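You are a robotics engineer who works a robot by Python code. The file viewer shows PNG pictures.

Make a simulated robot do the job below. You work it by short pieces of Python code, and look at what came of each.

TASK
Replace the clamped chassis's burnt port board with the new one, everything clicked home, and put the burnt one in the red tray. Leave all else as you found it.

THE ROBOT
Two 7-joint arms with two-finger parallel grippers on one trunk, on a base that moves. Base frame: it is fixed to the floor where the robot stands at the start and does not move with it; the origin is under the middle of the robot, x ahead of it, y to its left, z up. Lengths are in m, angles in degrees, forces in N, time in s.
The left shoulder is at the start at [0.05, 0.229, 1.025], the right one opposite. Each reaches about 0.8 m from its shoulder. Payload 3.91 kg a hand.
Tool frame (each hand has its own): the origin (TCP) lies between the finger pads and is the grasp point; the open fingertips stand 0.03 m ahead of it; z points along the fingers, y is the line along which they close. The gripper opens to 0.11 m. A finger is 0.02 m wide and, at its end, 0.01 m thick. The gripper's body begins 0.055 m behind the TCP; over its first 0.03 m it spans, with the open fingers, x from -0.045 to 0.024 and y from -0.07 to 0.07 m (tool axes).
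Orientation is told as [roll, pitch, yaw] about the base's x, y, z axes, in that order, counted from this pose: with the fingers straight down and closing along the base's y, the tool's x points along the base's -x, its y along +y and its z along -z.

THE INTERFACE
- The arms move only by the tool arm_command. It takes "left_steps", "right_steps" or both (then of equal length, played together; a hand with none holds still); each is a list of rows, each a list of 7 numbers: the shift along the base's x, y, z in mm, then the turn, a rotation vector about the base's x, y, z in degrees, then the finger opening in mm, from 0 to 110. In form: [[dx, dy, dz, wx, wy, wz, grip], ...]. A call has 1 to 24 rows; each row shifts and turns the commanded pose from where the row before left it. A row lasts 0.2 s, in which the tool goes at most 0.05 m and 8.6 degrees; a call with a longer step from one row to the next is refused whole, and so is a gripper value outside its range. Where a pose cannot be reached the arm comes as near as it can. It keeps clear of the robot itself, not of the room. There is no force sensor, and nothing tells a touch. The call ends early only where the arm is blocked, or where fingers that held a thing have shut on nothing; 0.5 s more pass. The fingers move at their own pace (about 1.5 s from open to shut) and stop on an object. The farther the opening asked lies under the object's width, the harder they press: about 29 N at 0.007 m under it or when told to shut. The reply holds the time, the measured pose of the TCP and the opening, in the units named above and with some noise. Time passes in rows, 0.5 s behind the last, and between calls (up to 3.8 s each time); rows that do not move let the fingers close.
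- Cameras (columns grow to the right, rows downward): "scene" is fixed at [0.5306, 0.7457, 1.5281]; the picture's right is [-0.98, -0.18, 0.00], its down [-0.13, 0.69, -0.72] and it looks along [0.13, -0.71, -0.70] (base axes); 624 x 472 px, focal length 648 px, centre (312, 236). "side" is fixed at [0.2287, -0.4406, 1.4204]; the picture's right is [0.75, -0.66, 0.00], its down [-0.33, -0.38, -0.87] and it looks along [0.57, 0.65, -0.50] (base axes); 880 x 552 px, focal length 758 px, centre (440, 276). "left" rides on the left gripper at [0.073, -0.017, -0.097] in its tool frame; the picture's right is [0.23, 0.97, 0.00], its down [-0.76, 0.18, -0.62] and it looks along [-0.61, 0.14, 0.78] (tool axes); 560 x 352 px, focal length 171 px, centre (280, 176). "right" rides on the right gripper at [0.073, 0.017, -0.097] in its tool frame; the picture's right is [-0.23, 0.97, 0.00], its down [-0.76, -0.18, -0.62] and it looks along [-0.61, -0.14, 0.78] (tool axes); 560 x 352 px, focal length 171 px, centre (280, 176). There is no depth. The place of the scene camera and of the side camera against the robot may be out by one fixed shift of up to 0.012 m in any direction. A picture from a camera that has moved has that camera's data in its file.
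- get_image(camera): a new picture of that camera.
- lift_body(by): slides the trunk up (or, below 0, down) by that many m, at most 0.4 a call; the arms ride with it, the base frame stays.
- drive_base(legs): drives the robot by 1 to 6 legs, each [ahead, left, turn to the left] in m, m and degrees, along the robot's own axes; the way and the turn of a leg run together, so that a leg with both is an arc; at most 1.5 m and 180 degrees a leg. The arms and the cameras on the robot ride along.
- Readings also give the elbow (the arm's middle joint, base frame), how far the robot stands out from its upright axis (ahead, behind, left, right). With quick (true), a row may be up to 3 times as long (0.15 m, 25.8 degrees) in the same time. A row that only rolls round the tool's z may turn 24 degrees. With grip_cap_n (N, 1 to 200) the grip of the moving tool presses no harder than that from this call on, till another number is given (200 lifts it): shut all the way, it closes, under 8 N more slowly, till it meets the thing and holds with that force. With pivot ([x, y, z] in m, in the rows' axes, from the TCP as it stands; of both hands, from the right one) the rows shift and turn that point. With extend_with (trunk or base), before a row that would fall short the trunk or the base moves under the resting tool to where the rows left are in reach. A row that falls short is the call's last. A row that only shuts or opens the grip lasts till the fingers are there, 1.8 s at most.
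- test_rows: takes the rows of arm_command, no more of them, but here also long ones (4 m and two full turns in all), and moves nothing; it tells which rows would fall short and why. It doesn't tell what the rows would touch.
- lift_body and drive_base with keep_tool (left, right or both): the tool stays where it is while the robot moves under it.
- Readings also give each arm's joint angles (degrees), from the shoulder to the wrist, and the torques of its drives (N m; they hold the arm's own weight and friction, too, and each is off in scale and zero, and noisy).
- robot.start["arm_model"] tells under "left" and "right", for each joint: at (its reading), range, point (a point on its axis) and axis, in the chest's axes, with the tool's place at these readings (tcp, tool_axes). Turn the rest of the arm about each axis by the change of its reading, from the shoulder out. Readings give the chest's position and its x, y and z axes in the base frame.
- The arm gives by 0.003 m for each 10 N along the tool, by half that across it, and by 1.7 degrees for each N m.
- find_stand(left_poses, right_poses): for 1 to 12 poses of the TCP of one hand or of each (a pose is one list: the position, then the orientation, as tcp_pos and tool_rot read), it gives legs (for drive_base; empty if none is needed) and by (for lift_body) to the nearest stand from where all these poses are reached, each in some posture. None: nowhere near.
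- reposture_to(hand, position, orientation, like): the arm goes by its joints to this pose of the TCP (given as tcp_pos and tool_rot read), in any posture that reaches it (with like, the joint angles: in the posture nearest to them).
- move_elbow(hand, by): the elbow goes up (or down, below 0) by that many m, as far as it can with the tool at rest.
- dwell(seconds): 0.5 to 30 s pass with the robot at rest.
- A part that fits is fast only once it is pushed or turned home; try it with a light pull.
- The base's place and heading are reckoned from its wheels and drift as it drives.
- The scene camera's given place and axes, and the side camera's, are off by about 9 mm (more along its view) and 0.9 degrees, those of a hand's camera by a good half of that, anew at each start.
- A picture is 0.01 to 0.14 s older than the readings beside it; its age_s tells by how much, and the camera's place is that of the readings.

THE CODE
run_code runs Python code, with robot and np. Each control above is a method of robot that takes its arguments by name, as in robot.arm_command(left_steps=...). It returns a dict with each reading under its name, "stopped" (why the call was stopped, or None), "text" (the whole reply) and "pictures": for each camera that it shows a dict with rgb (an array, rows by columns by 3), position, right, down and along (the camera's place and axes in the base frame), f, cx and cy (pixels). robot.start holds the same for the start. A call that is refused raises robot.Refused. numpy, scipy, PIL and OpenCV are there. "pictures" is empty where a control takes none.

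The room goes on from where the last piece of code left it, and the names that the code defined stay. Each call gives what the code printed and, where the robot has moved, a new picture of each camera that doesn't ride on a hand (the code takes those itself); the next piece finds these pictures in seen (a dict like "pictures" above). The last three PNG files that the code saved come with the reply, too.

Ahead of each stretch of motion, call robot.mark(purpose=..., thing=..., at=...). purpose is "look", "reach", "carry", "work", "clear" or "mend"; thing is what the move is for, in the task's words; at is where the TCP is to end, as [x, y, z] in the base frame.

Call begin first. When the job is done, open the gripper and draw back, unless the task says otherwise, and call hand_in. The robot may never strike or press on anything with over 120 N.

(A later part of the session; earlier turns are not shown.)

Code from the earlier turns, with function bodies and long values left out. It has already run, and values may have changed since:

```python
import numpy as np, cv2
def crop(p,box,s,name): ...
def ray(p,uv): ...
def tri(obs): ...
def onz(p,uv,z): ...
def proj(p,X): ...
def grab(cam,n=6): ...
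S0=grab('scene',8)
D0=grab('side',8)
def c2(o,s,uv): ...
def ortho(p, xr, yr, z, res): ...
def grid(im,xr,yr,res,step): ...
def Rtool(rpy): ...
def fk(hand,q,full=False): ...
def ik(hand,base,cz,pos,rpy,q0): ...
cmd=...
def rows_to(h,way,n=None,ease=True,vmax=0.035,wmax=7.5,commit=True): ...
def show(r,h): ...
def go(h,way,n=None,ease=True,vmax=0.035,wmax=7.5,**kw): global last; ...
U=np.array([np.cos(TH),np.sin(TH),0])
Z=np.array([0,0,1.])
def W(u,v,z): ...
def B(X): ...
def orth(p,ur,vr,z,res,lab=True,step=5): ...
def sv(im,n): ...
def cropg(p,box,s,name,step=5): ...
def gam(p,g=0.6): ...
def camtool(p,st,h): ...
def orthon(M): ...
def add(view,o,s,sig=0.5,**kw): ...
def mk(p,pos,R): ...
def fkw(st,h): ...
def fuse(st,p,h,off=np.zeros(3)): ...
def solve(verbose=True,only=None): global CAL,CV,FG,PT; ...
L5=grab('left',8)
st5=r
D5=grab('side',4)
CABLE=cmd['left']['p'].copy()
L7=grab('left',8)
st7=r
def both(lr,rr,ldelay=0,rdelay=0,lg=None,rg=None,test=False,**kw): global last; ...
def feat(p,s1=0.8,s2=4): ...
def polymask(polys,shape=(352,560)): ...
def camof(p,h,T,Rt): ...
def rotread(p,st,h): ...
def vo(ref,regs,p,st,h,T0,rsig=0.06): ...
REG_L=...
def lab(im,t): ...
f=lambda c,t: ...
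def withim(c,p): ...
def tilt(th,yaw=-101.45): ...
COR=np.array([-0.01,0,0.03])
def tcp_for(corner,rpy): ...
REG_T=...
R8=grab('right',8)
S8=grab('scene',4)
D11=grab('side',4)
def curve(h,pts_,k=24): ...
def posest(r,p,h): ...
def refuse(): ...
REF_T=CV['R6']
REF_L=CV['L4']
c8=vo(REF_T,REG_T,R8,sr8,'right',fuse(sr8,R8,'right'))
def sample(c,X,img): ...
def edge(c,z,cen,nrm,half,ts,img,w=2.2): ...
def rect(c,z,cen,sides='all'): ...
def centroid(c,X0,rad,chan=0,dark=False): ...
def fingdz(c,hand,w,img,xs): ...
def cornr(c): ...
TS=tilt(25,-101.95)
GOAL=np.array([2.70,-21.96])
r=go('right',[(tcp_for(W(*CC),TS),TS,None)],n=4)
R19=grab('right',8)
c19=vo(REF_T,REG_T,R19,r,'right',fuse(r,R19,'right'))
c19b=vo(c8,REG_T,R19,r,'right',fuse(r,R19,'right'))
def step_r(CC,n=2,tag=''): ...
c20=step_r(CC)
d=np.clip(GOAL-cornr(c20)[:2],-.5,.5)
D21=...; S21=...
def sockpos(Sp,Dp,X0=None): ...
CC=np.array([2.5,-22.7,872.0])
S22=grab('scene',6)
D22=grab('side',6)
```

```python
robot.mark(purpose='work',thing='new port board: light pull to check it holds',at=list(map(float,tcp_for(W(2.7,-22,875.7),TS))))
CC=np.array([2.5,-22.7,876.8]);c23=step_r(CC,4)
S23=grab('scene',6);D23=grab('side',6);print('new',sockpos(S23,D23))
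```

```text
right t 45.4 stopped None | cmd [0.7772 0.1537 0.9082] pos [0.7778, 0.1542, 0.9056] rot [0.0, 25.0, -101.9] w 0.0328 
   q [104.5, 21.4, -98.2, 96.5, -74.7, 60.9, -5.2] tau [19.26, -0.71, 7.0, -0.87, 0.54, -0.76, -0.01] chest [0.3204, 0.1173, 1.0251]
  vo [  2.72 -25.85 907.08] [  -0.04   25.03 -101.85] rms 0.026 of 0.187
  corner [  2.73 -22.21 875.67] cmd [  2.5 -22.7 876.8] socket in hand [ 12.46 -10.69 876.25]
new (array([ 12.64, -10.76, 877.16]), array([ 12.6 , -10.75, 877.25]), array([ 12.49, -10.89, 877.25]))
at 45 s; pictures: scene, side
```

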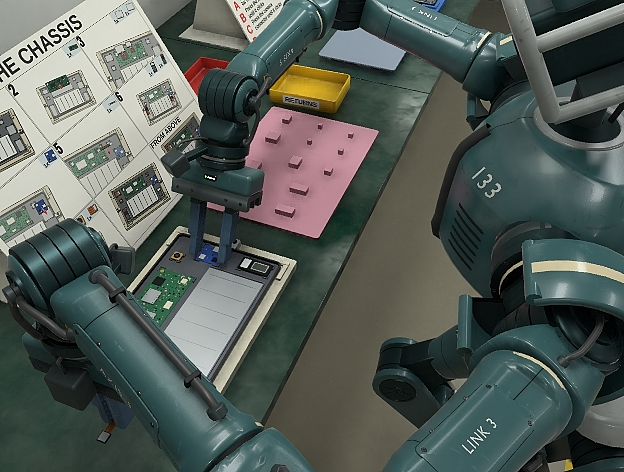

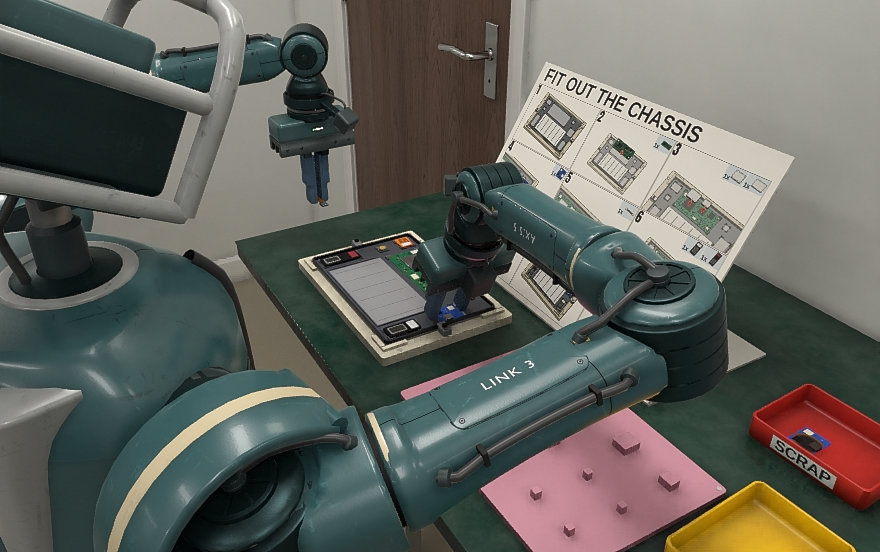

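```python
PARK=np.array([0.69,-0.06,0.97])
robot.mark(purpose='clear',thing='new port board',at=list(map(float,PARK)))
rows=rows_to('right',[(tcp_for(W(2.5,-22.7,875.9),TS),None,None)],n=1)+[[0,0,0,0,0,0,42]];cmd['right']['g']=42
r=robot.arm_command(right_steps=rows);show(r,'right')
rw=[(p,None,None) for p in curve('right',[tcp_for(W(2.5,-24,895),TS),tcp_for(W(-4,-65,925),TS),PARK])]
lw=[(p,None,None) for p in curve('left',[[0.788,0.30,0.96],[0.7945,0.21,0.945],CABLE+Z*0.012+U*0.0005])]
t=both(rows_to('left',lw,commit=False),rows_to('right',rw,vmax=0.03,commit=False),ldelay=4,test=True);print(t)
if 'every row' in t:
    robot.mark(purpose='carry',thing='flex cable back onto its sockets (right hand draws back)',at=list(map(float,CABLE)))
    r=both(rows_to('left',lw),rows_to('right',rw,vmax=0.03),ldelay=4)
    L9=grab('left',8);st9=r;D24=grab('side',6)
    l5=vo(REF_L,REG_L,L5,st5,'left',fkw(st5,'left')[0])
    l7=vo(l5,REG_L,L7,st7,'left',fkw(st7,'left')[0])
    l9=vo(l5,REG_L,L9,r,'left',fkw(r,'left')[0]);print(B(cmd['left']['p']))
    sv(np.hstack([cropg(gam(p,0.8),(260,70,350,200),7,None,10) for p in (L5,L9)]),'a.png')
    cropg(gam(D24,0.7),(410,260,490,335),12,'b.png',10)
```

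```text
right t 46.9 stopped None | cmd [0.7772 0.1537 0.9073] pos [0.7759, 0.1551, 0.9069] rot [-0.2, 25.0, -101.8] w 0.0421 
   q [104.5, 21.5, -98.2, 96.7, -74.7, 60.9, -5.0] tau [18.76, 0.68, 6.14, -0.84, -0.15, -0.56, 0.03] chest [0.3204, 0.1175, 1.0252]
every row is in reach
left t 50.0 stopped None | cmd [0.794  0.1898 0.918 ] pos [0.7944, 0.1884, 0.9166] rot [0.2, 0.0, 78.6] w 0.0055 
   q [109.4, 23.3, -101.5, 90.0, 107.9, -86.8, 143.0] tau [14.06, -0.05, 5.67, -1.36, -0.14, 0.11, -0.03] chest [0.3204, 0.1175, 1.0248]
right t 50.0 stopped None | cmd [ 0.69 -0.06  0.97] pos [0.689, -0.059, 0.9688] rot [-0.1, 25.0, -101.8] w 0.0421 
   q [114.5, 64.8, -93.9, 123.4, -63.2, 75.8, -18.7] tau [11.6, -2.54, 5.09, -1.53, 0.13, -0.48, -0.03] chest [0.3204, 0.1175, 1.0248]
  vo [ 12.5   13.21 905.32] [ 0.12 -0.02 78.6 ] rms 0.038 of 0.247
  vo [ 11.07  13.5  923.11] [ 0.06  0.06 78.6 ] rms 0.058 of 0.248
  vo [ 11.96  12.46 917.11] [ 0.09  0.02 78.63] rms 0.052 of 0.248
[ 11.8  12.4 918. ]
at 50 s; pictures: scene, side, a.png, b.png
```

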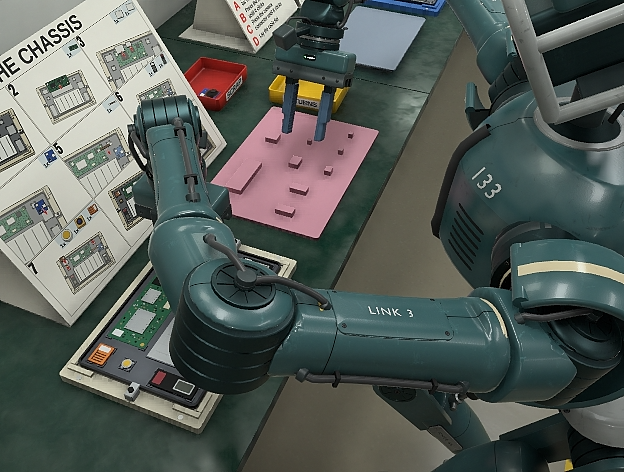

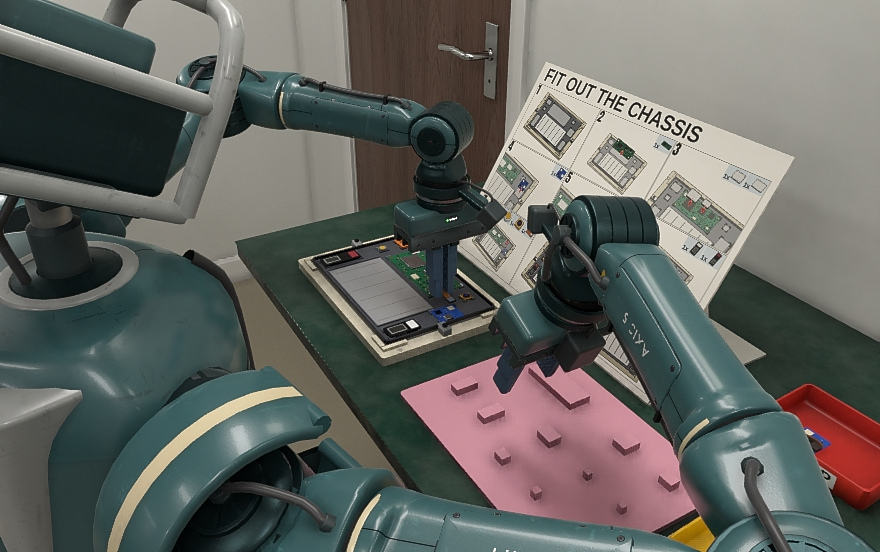

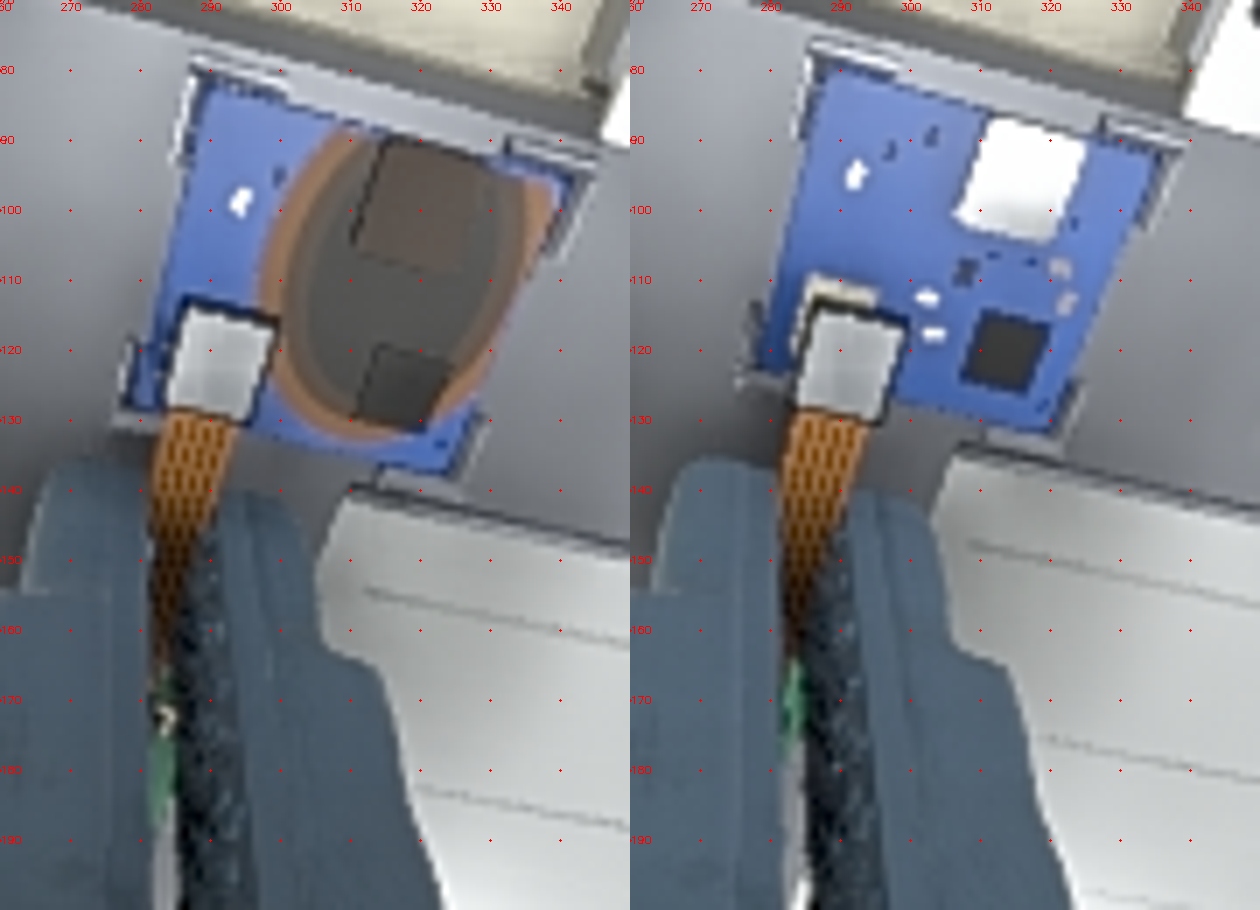

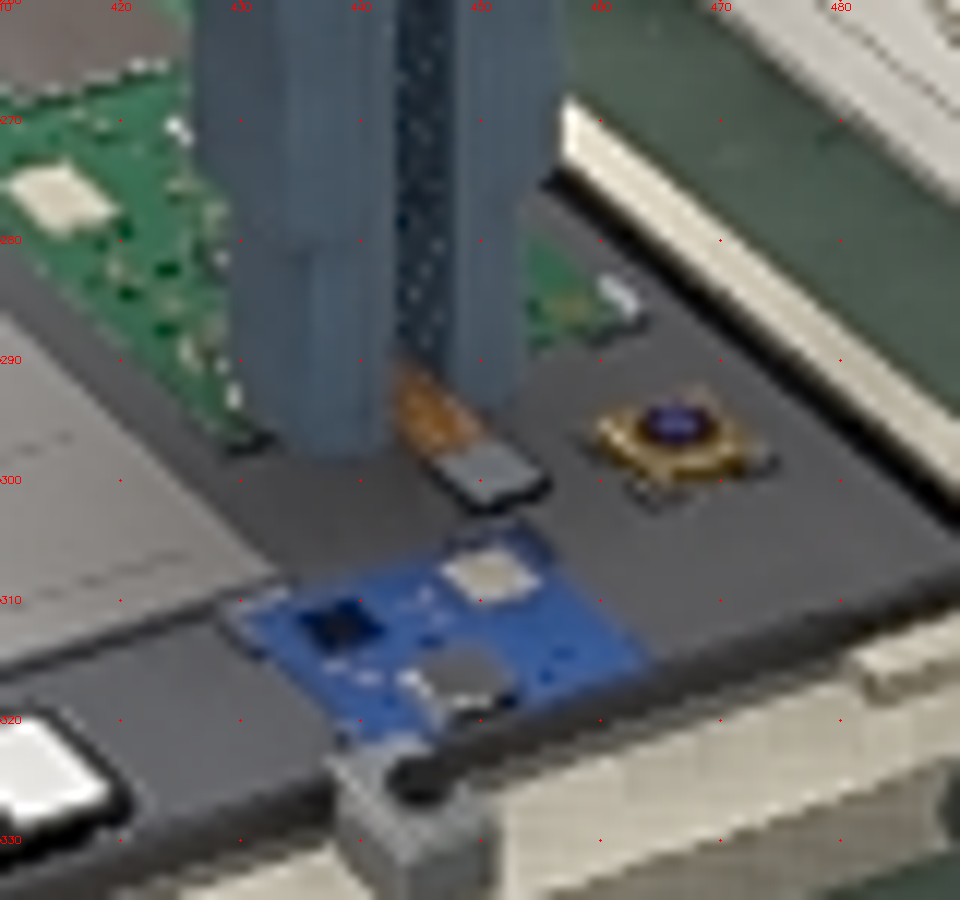

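```python
LG=B(l5['T']);print(LG,centroid(l5,PT['portconn'],6.5)[1],centroid(withim(l5,L9),PT['portconn'],6.5)[1])
def step_l(C,n=2):
    r=go('left',[(W(*C),None,None)],n=n,ease=n>3)
    p=grab('left',8);c=vo(l5,REG_L,p,r,'left',fkw(r,'left')[0]);c['st']=r
    print('  err',(B(c['T'])-LG).round(2),'cmd',np.round(C,2),'plug in hand',centroid(withim(l5,p),PT['portconn'],6.5)[1].round(2));return c
LC=np.array([12.2,12.9,910.]);l10=step_l(LC,4)
d=(LG-B(l10['T']))[:2]
if np.abs(d).max()<0.6:
    LC=np.array([LC[0]+0.8*d[0],LC[1]+0.8*d[1],906.3]);l11=step_l(LC,3);D25=grab('side',6)
    sv(np.hstack([cropg(gam(p,0.8),(260,70,350,200),7,None,10) for p in (L5,l11)]),'a.png')
    sv(np.hstack([cropg(gam(p,0.7),(415,275,475,330),12,None,10) for p in (D5,D25)]),'b.png')
```

```text
[ 12.4983  13.2065 905.3205] [ 12.5372 -11.026  879.3787] [ 12.4867 -10.9401 879.3787]
left t 51.1 stopped None | cmd [0.7945 0.1902 0.91  ] pos [0.795, 0.1905, 0.91] rot [0.1, 0.0, 78.6] w 0.0055 
   q [108.7, 23.4, -101.8, 90.1, 107.2, -86.1, 142.8] tau [13.92, -0.8, 5.57, -1.72, -0.17, 0.05, -0.03] chest [0.3204, 0.1174, 1.0248]
  vo [ 13.39  13.69 909.63] [ 0.12  0.05 78.61] rms 0.038 of 0.248
  err [0.89 0.49 4.31] cmd [ 12.2  12.9 910. ] plug in hand [ 12.48 -10.92 879.38]
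at 51 s; pictures: scene, side
```

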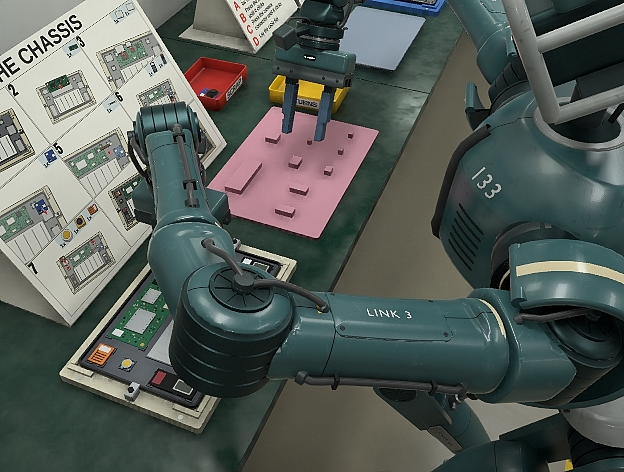

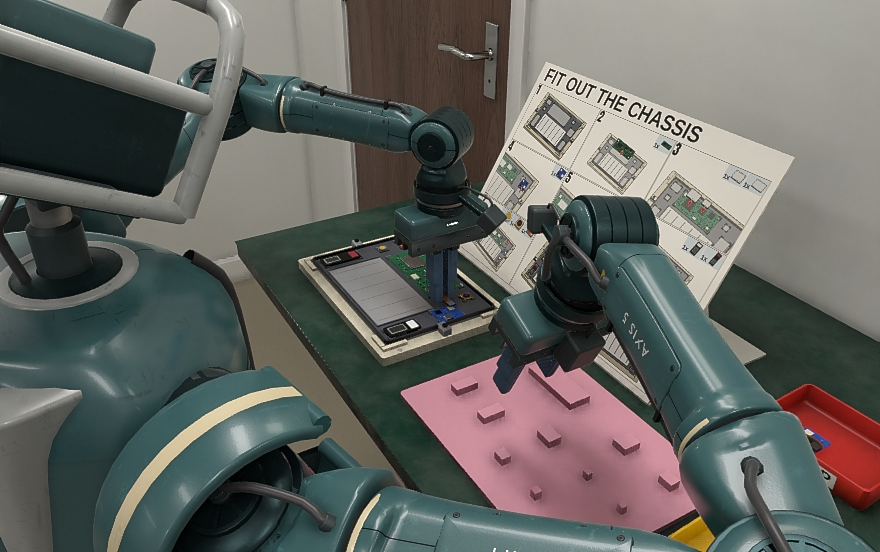

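```python
LC=np.array([11.35,12.35,908.7]);l10=step_l(LC,2)
d=(LG+[0.05,-0.1,0]-B(l10['T']))[:2]
if np.abs(d).max()<0.55:
    LC=np.array([LC[0]+0.7*d[0],LC[1]+0.7*d[1],906.0]);l11=step_l(LC,3);D25=grab('side',6)
    sv(np.hstack([cropg(gam(p,0.8),(260,70,350,200),7,None,10) for p in (L5,l11)]),'a.png')
    sv(np.hstack([cropg(gam(p,0.7),(415,275,475,330),12,None,10) for p in (D5,D25)]),'b.png')
```

```text
left t 51.7 stopped None | cmd [0.7936 0.1898 0.9087] pos [0.7947, 0.1913, 0.9097] rot [0.1, 0.0, 78.6] w 0.0055 
   q [108.6, 23.5, -101.8, 90.5, 107.1, -86.0, 143.1] tau [13.8, 0.02, 5.58, -1.23, -0.19, 0.1, 0.06] chest [0.3204, 0.1175, 1.0248]
  vo [ 12.14  12.96 908.6 ] [ 0.08  0.1  78.6 ] rms 0.037 of 0.248
  err [-0.36 -0.24  3.28] cmd [ 11.35  12.35 908.7 ] plug in hand [ 12.46 -10.94 879.38]
left t 53.0 stopped None | cmd [0.7939 0.1899 0.906 ] pos [0.7937, 0.1899, 0.9062] rot [0.1, 0.0, 78.6] w 0.0055 
   q [108.4, 23.5, -101.9, 90.5, 106.9, -85.8, 143.2] tau [13.65, -0.68, 5.17, -1.5, -0.08, 0.01, -0.02] chest [0.3203, 0.1175, 1.0249]
  vo [ 12.23  13.04 906.24] [ 0.1  -0.02 78.6 ] rms 0.032 of 0.248
  err [-0.27 -0.17  0.92] cmd [ 11.63  12.45 906.  ] plug in hand [ 12.48 -10.96 879.38]
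at 53 s; pictures: scene, side, a.png, b.png
```

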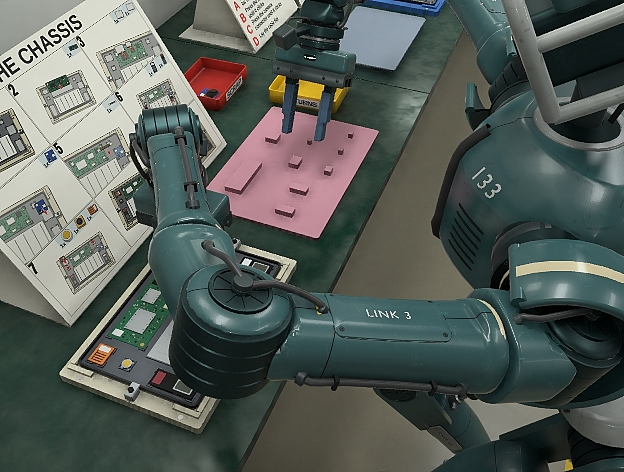

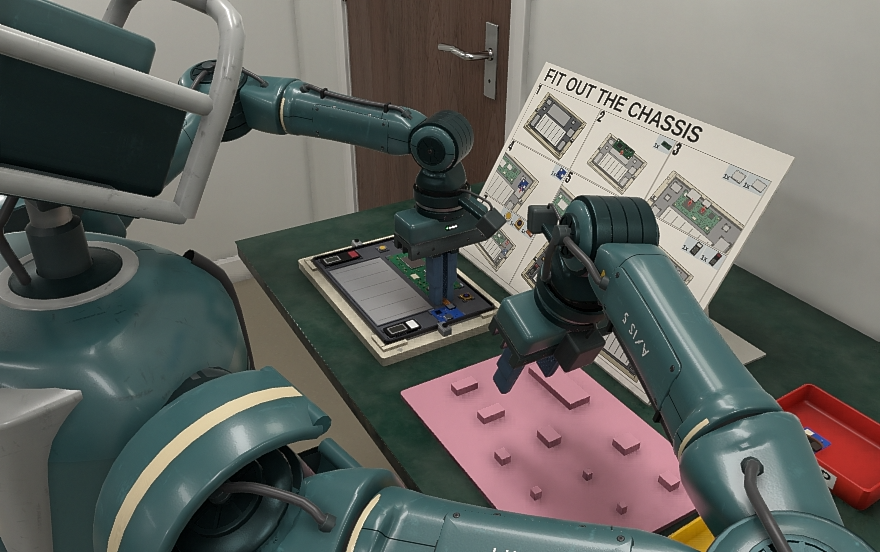

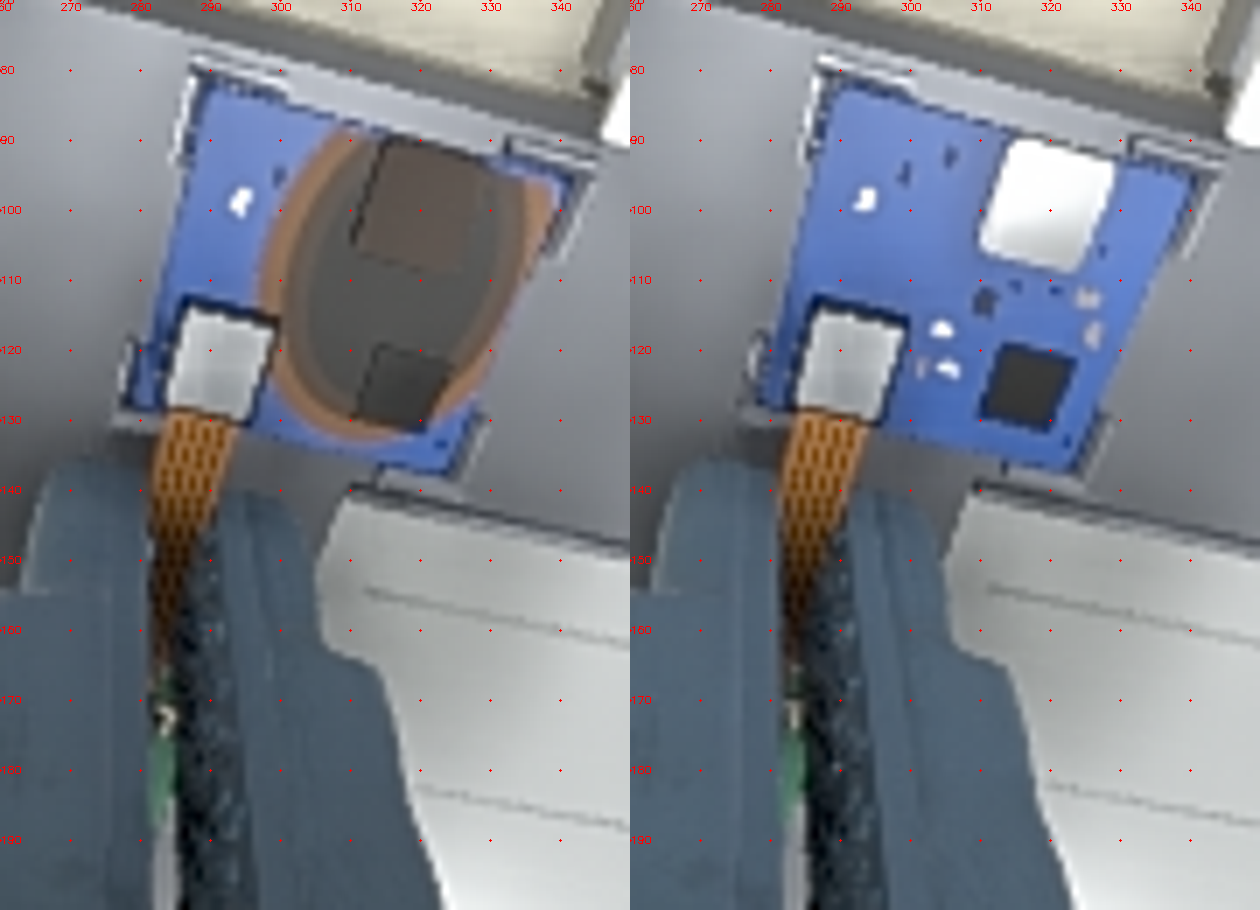

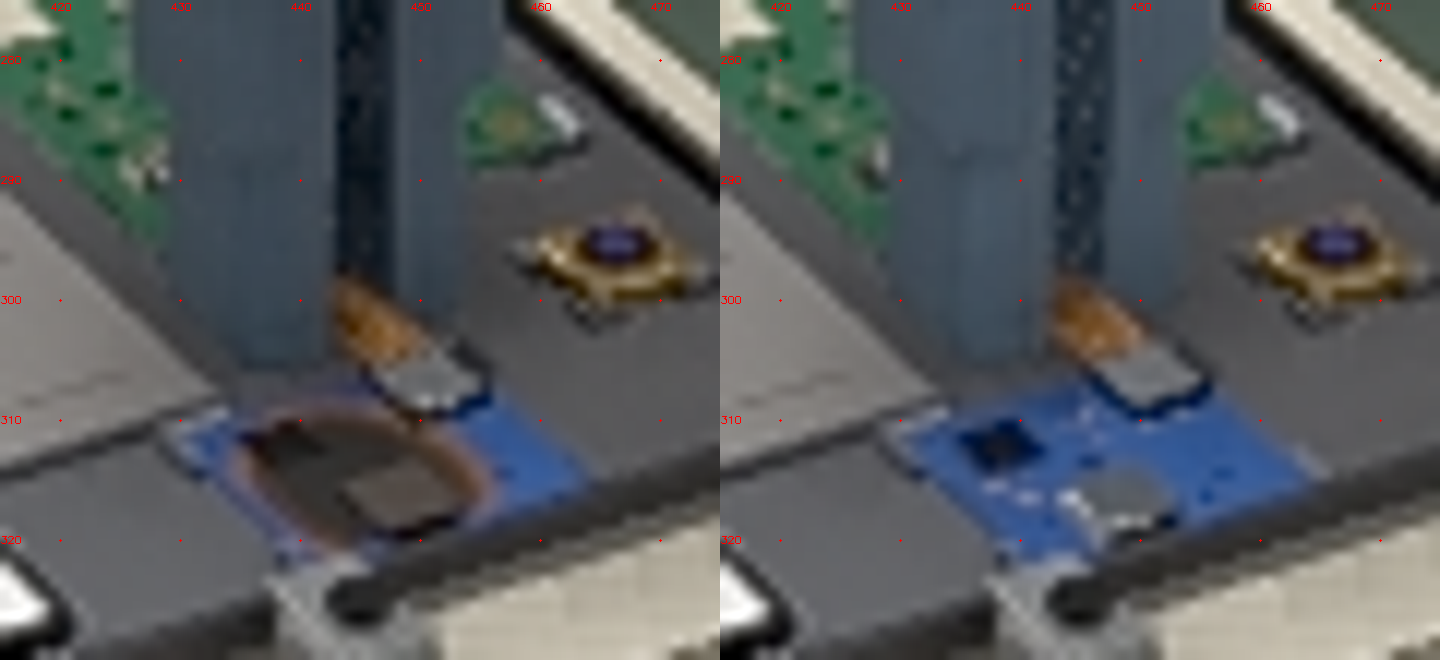

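```python
robot.mark(purpose='work',thing='flex cable: press it home',at=list(map(float,W(*LG))))
LC=np.array([11.75,12.5,901.5]);l12=step_l(LC,4);D26=grab('side',6)
sv(np.hstack([cropg(gam(p,0.8),(260,70,350,200),7,None,10) for p in (L5,l12)]),'a.png')
sv(np.hstack([cropg(gam(p,0.7),(415,275,475,330),12,None,10) for p in (D5,D26)]),'b.png')
```

```text
left t 54.1 stopped None | cmd [0.794  0.1899 0.9015] pos [0.7951, 0.1901, 0.9044] rot [-0.1, -0.1, 78.6] w 0.0055 
   q [108.2, 23.6, -101.9, 90.7, 106.6, -85.6, 143.3] tau [9.13, -1.64, 3.01, -0.16, 0.21, 0.24, -0.02] chest [0.32, 0.1175, 1.0249]
  vo [ 12.33  13.19 905.25] [-0.14 -0.01 78.62] rms 0.025 of 0.248
  err [-0.17 -0.02 -0.07] cmd [ 11.75  12.5  901.5 ] plug in hand [ 12.48 -10.95 879.38]
at 54 s; pictures: scene, side, a.png, b.png
```

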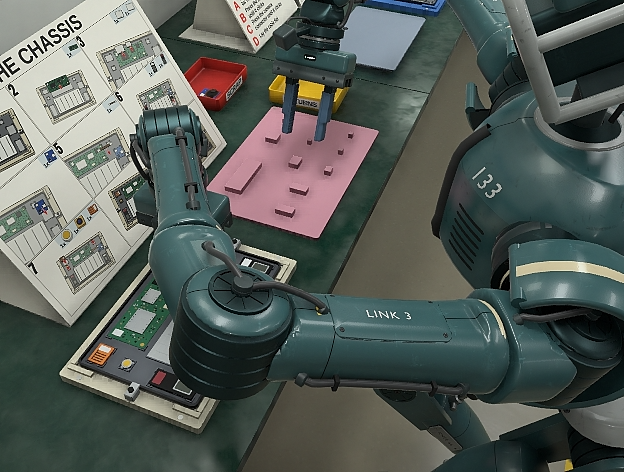

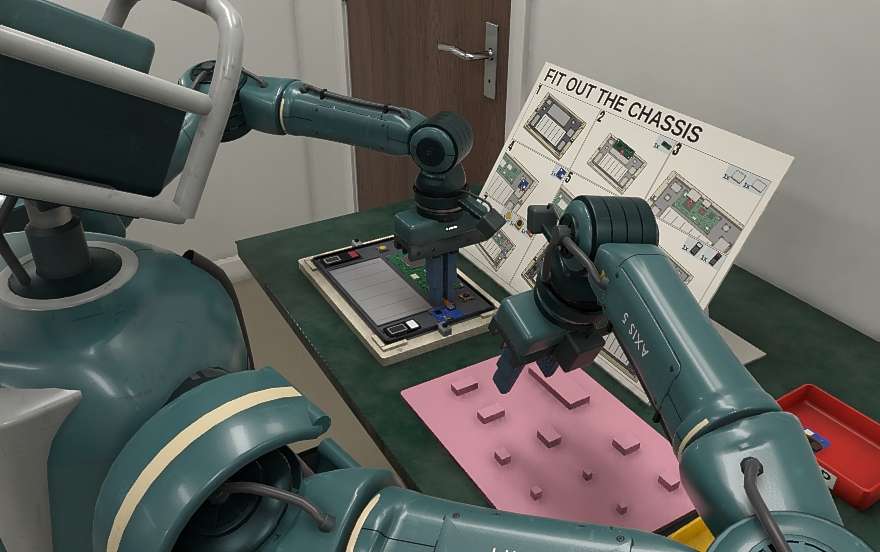

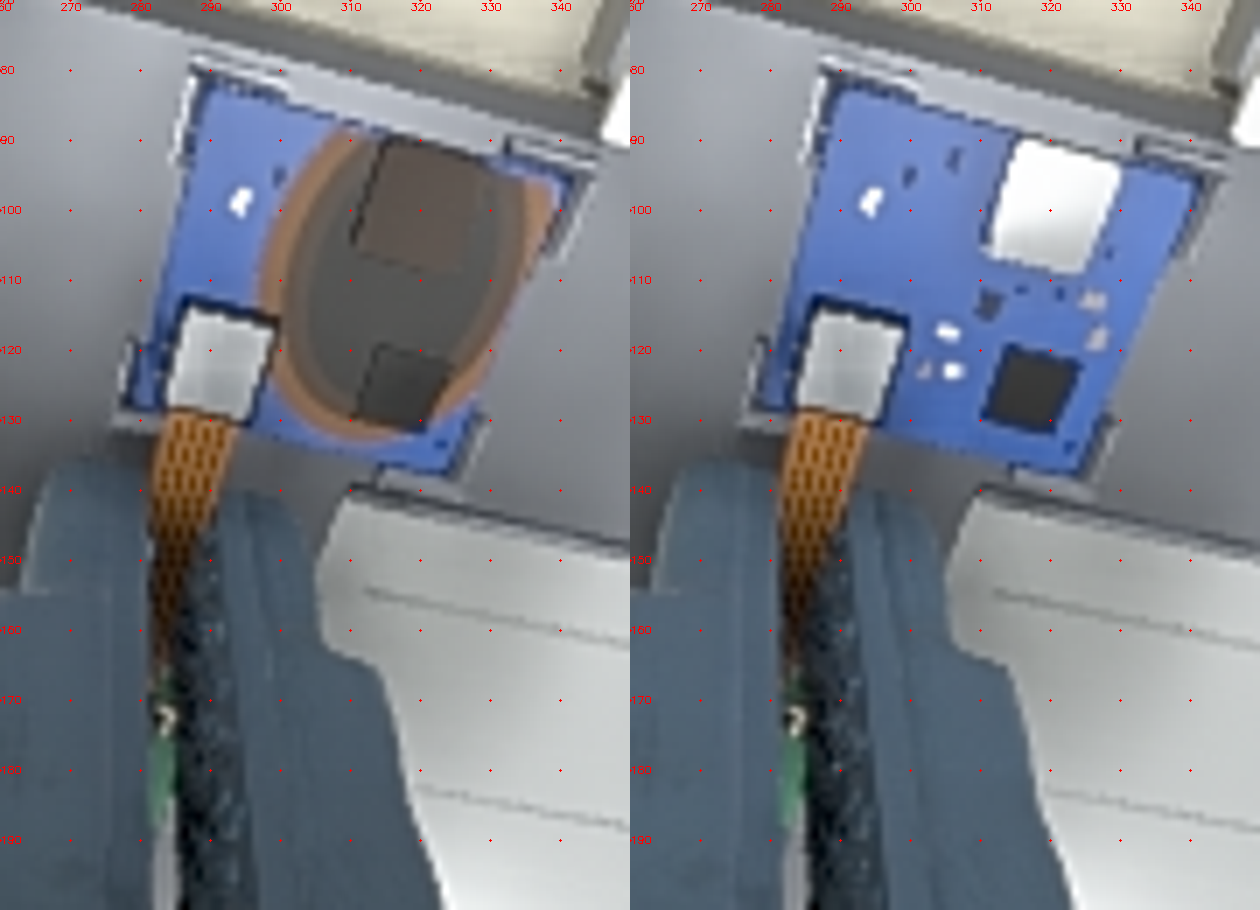

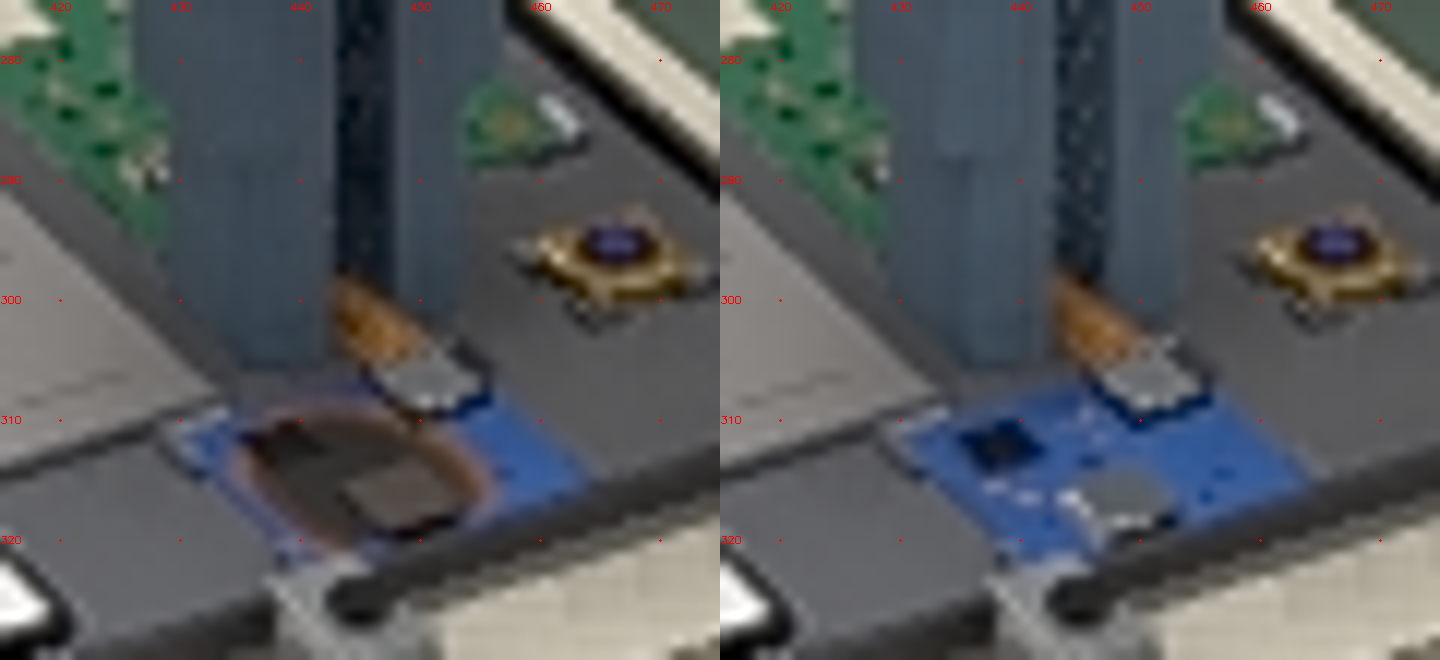

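```python
robot.mark(purpose='work',thing='flex cable: light pull to check it holds',at=list(map(float,W(*LG))))
LC=np.array([11.75,12.5,907.3]);l13=step_l(LC,4);D27=grab('side',6)
```

```text
left t 55.1 stopped None | cmd [0.794  0.1899 0.9073] pos [0.7952, 0.19, 0.9045] rot [0.0, -0.2, 78.6] w 0.0055 
   q [108.3, 23.6, -101.8, 90.7, 106.6, -85.7, 143.3] tau [14.54, -0.62, 6.1, -0.84, 0.5, -0.39, -0.03] chest [0.3206, 0.1175, 1.0247]
  vo [ 12.4   13.19 905.32] [ 0.01 -0.02 78.62] rms 0.019 of 0.248
  err [-0.1  -0.02  0.  ] cmd [ 11.75  12.5  907.3 ] plug in hand [ 12.48 -10.95 879.38]
at 55 s; pictures: scene, side
```

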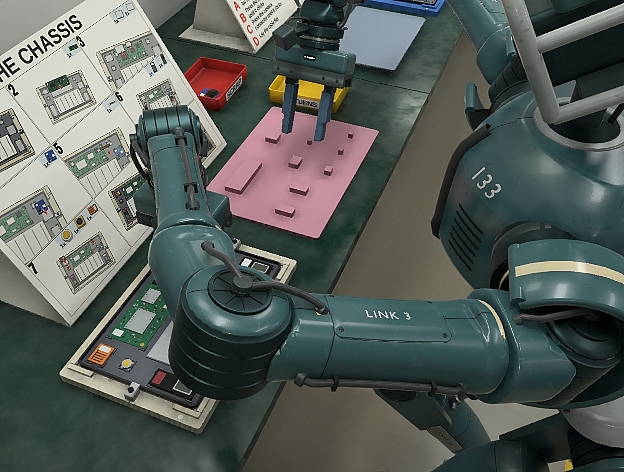

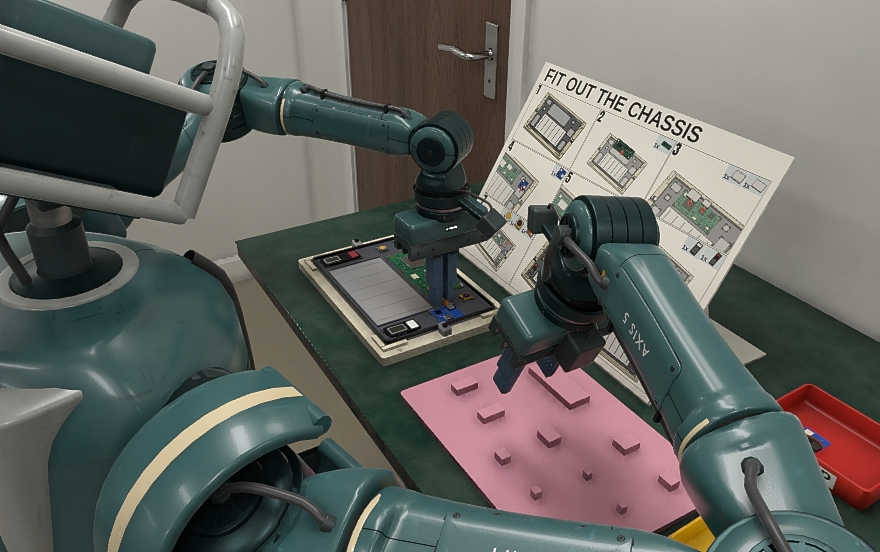

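```python
END=np.array([0.76,0.44,1.01])
robot.mark(purpose='clear',thing='flex cable',at=list(map(float,END)))
rows=rows_to('left',[(W(11.75,12.5,905.9),None,None)],n=1)+[[0,0,0,0,0,0,18]];cmd['left']['g']=18
r=robot.arm_command(left_steps=rows);show(r,'left')
p=grab('left',8);l14=vo(REF_L,REG_L,p,r,'left',fkw(r,'left')[0])
e=[]
for k in('portconn','mainconn'):
    a,b=centroid(REF_L,PT[k],6.5)[1],centroid(l14,PT[k],6.5)[1];print(k,a,b);e.append(np.linalg.norm(a-b))
sv(np.vstack([orth(gam(c,.8),(-20,26),(-42,50),879,0.08) for c in(REF_L,l14)]),'a.png')
if max(e)<0.35:
    ps=curve('left',[W(11.7,13,935),[0.785,0.24,0.985],END]);way=[(q_,None,18 if i<2 else 60) for i,q_ in enumerate(ps)]
    t=robot.test_rows(left_steps=rows_to('left',way,commit=False))['text'];print(t)
    if 'every row' in t:
        r=go('left',way)
        SF=grab('scene',8);DF=grab('side',8)
        sv(np.vstack([np.hstack([cropg(a,(140,220,300,320),5,None,1000),cropg(b,(360,240,520,340),5,None,1000)]) for a,b in((S0,D0),(SF,DF))]),'b.png')
        sv(np.hstack([cropg(a,(170,45,260,125),7,None,1000) for a in(S0,SF)]),'c.png')
```

```text
left t 55.8 stopped None | cmd [0.794  0.1899 0.9059] pos [0.7932, 0.1895, 0.9053] rot [-0.1, -0.1, 78.6] w 0.0176 
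   q [108.2, 23.6, -101.8, 90.9, 106.5, -85.6, 143.5] tau [12.49, -0.44, 4.84, -1.26, 0.18, -0.22, -0.05] chest [0.3203, 0.1174, 1.0249]
  vo [ 11.63  12.68 905.35] [-0.15  0.01 78.59] rms 0.038 of 0.247
portconn [ 12.4698 -10.9533 879.3787] [ 12.5189 -10.9874 879.3787]
mainconn [ 12.5129  38.3687 879.155 ] [ 11.9074  37.9378 879.155 ]
at 56 s; pictures: scene, side, a.png
```

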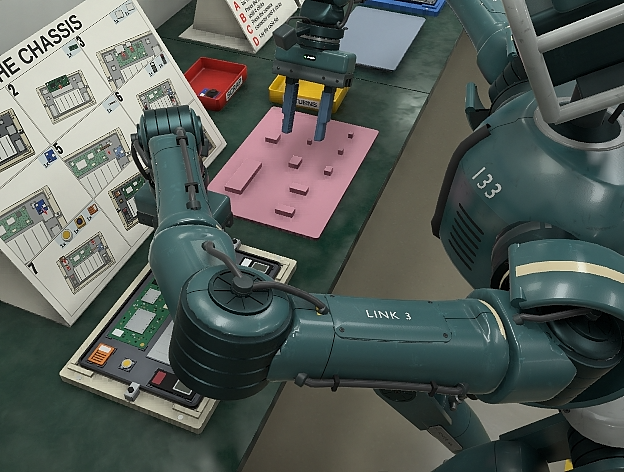

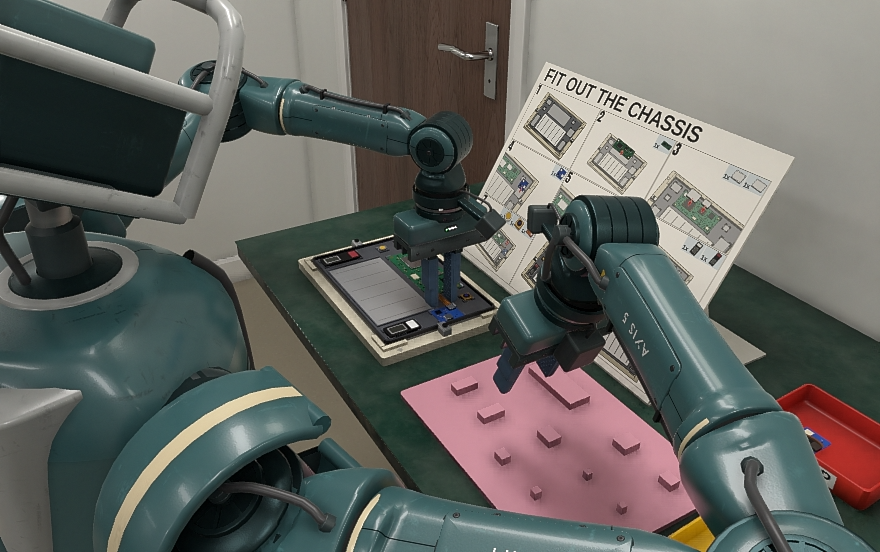

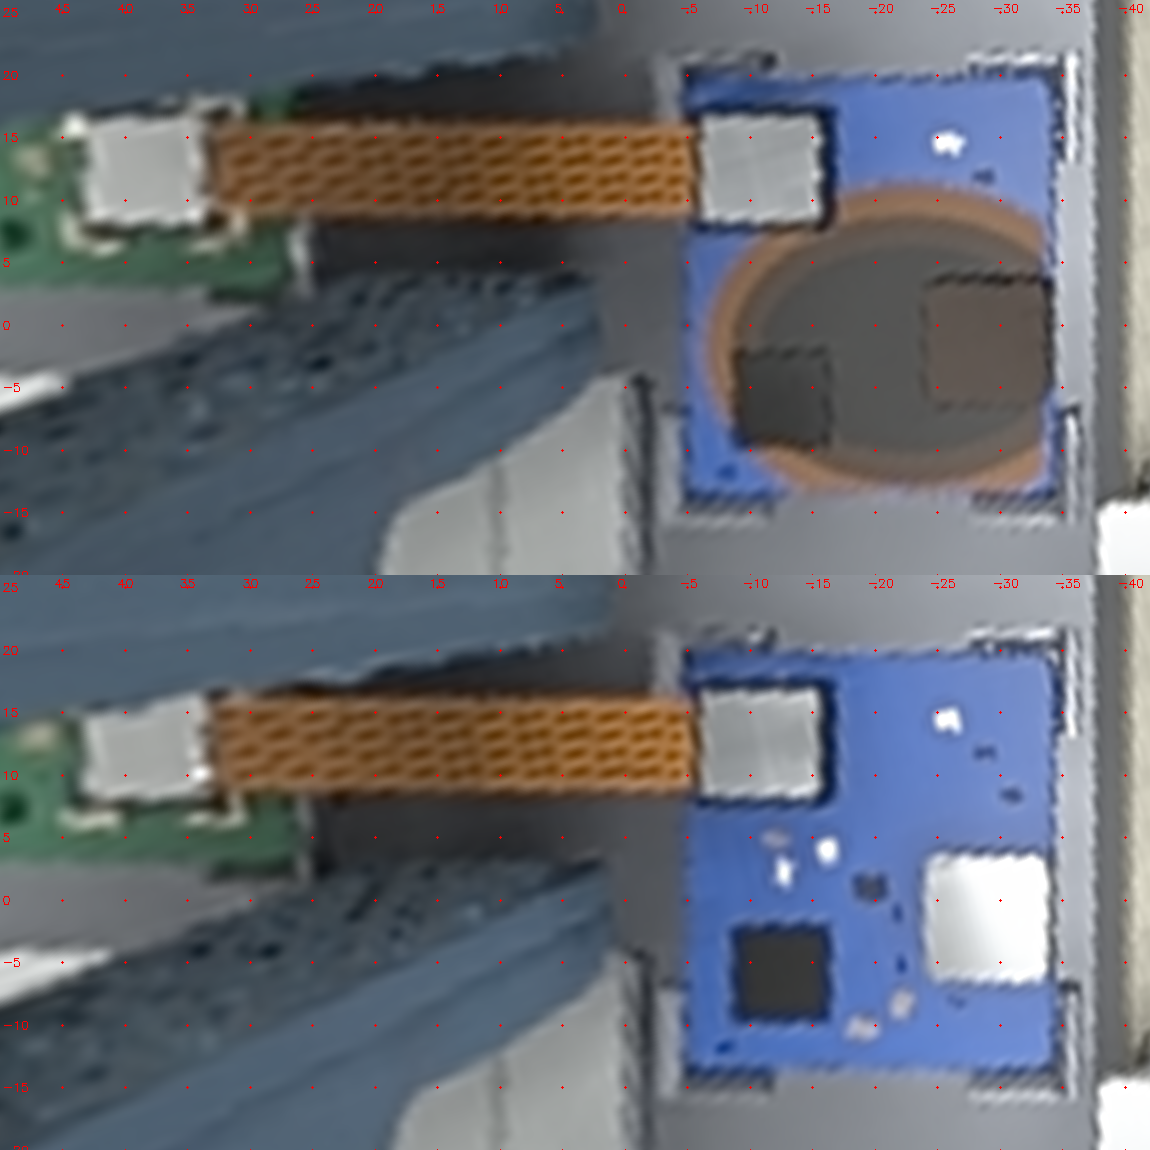

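```python
ps=curve('left',[W(11.7,13,935),[0.785,0.24,0.985],END]);way=[(q_,None,18 if i<2 else 60) for i,q_ in enumerate(ps)]
t=robot.test_rows(left_steps=rows_to('left',way,commit=False))['text'];print(t)
if 'every row' in t:
    r=go('left',way)
    SF=grab('scene',8);DF=grab('side',8)
    sv(np.vstack([np.hstack([cropg(a,(140,220,300,320),5,None,1000),cropg(b,(360,240,520,340),5,None,1000)]) for a,b in((S0,D0),(SF,DF))]),'b.png')
    sv(np.hstack([cropg(a,(170,45,260,125),7,None,1000) for a in(S0,SF)]),'c.png')
    sv(np.hstack([cropg(gam(a,.8),(415,278,475,328),12,None,5) for a in(D0,DF)]),'a.png')
```

```text
every row is in reach
left t 58.6 stopped None | cmd [0.76 0.44 1.01] pos [0.7585, 0.4407, 1.0091] rot [0.1, -0.1, 78.7] w 0.0599 
   q [120.6, 59.4, -98.4, 96.4, 107.7, -106.1, 117.0] tau [11.08, -4.62, 5.38, -1.37, -0.12, 0.0, 0.04] chest [0.321, 0.1177, 1.0234]
at 59 s; pictures: scene, side, b.png, c.png, a.png
```

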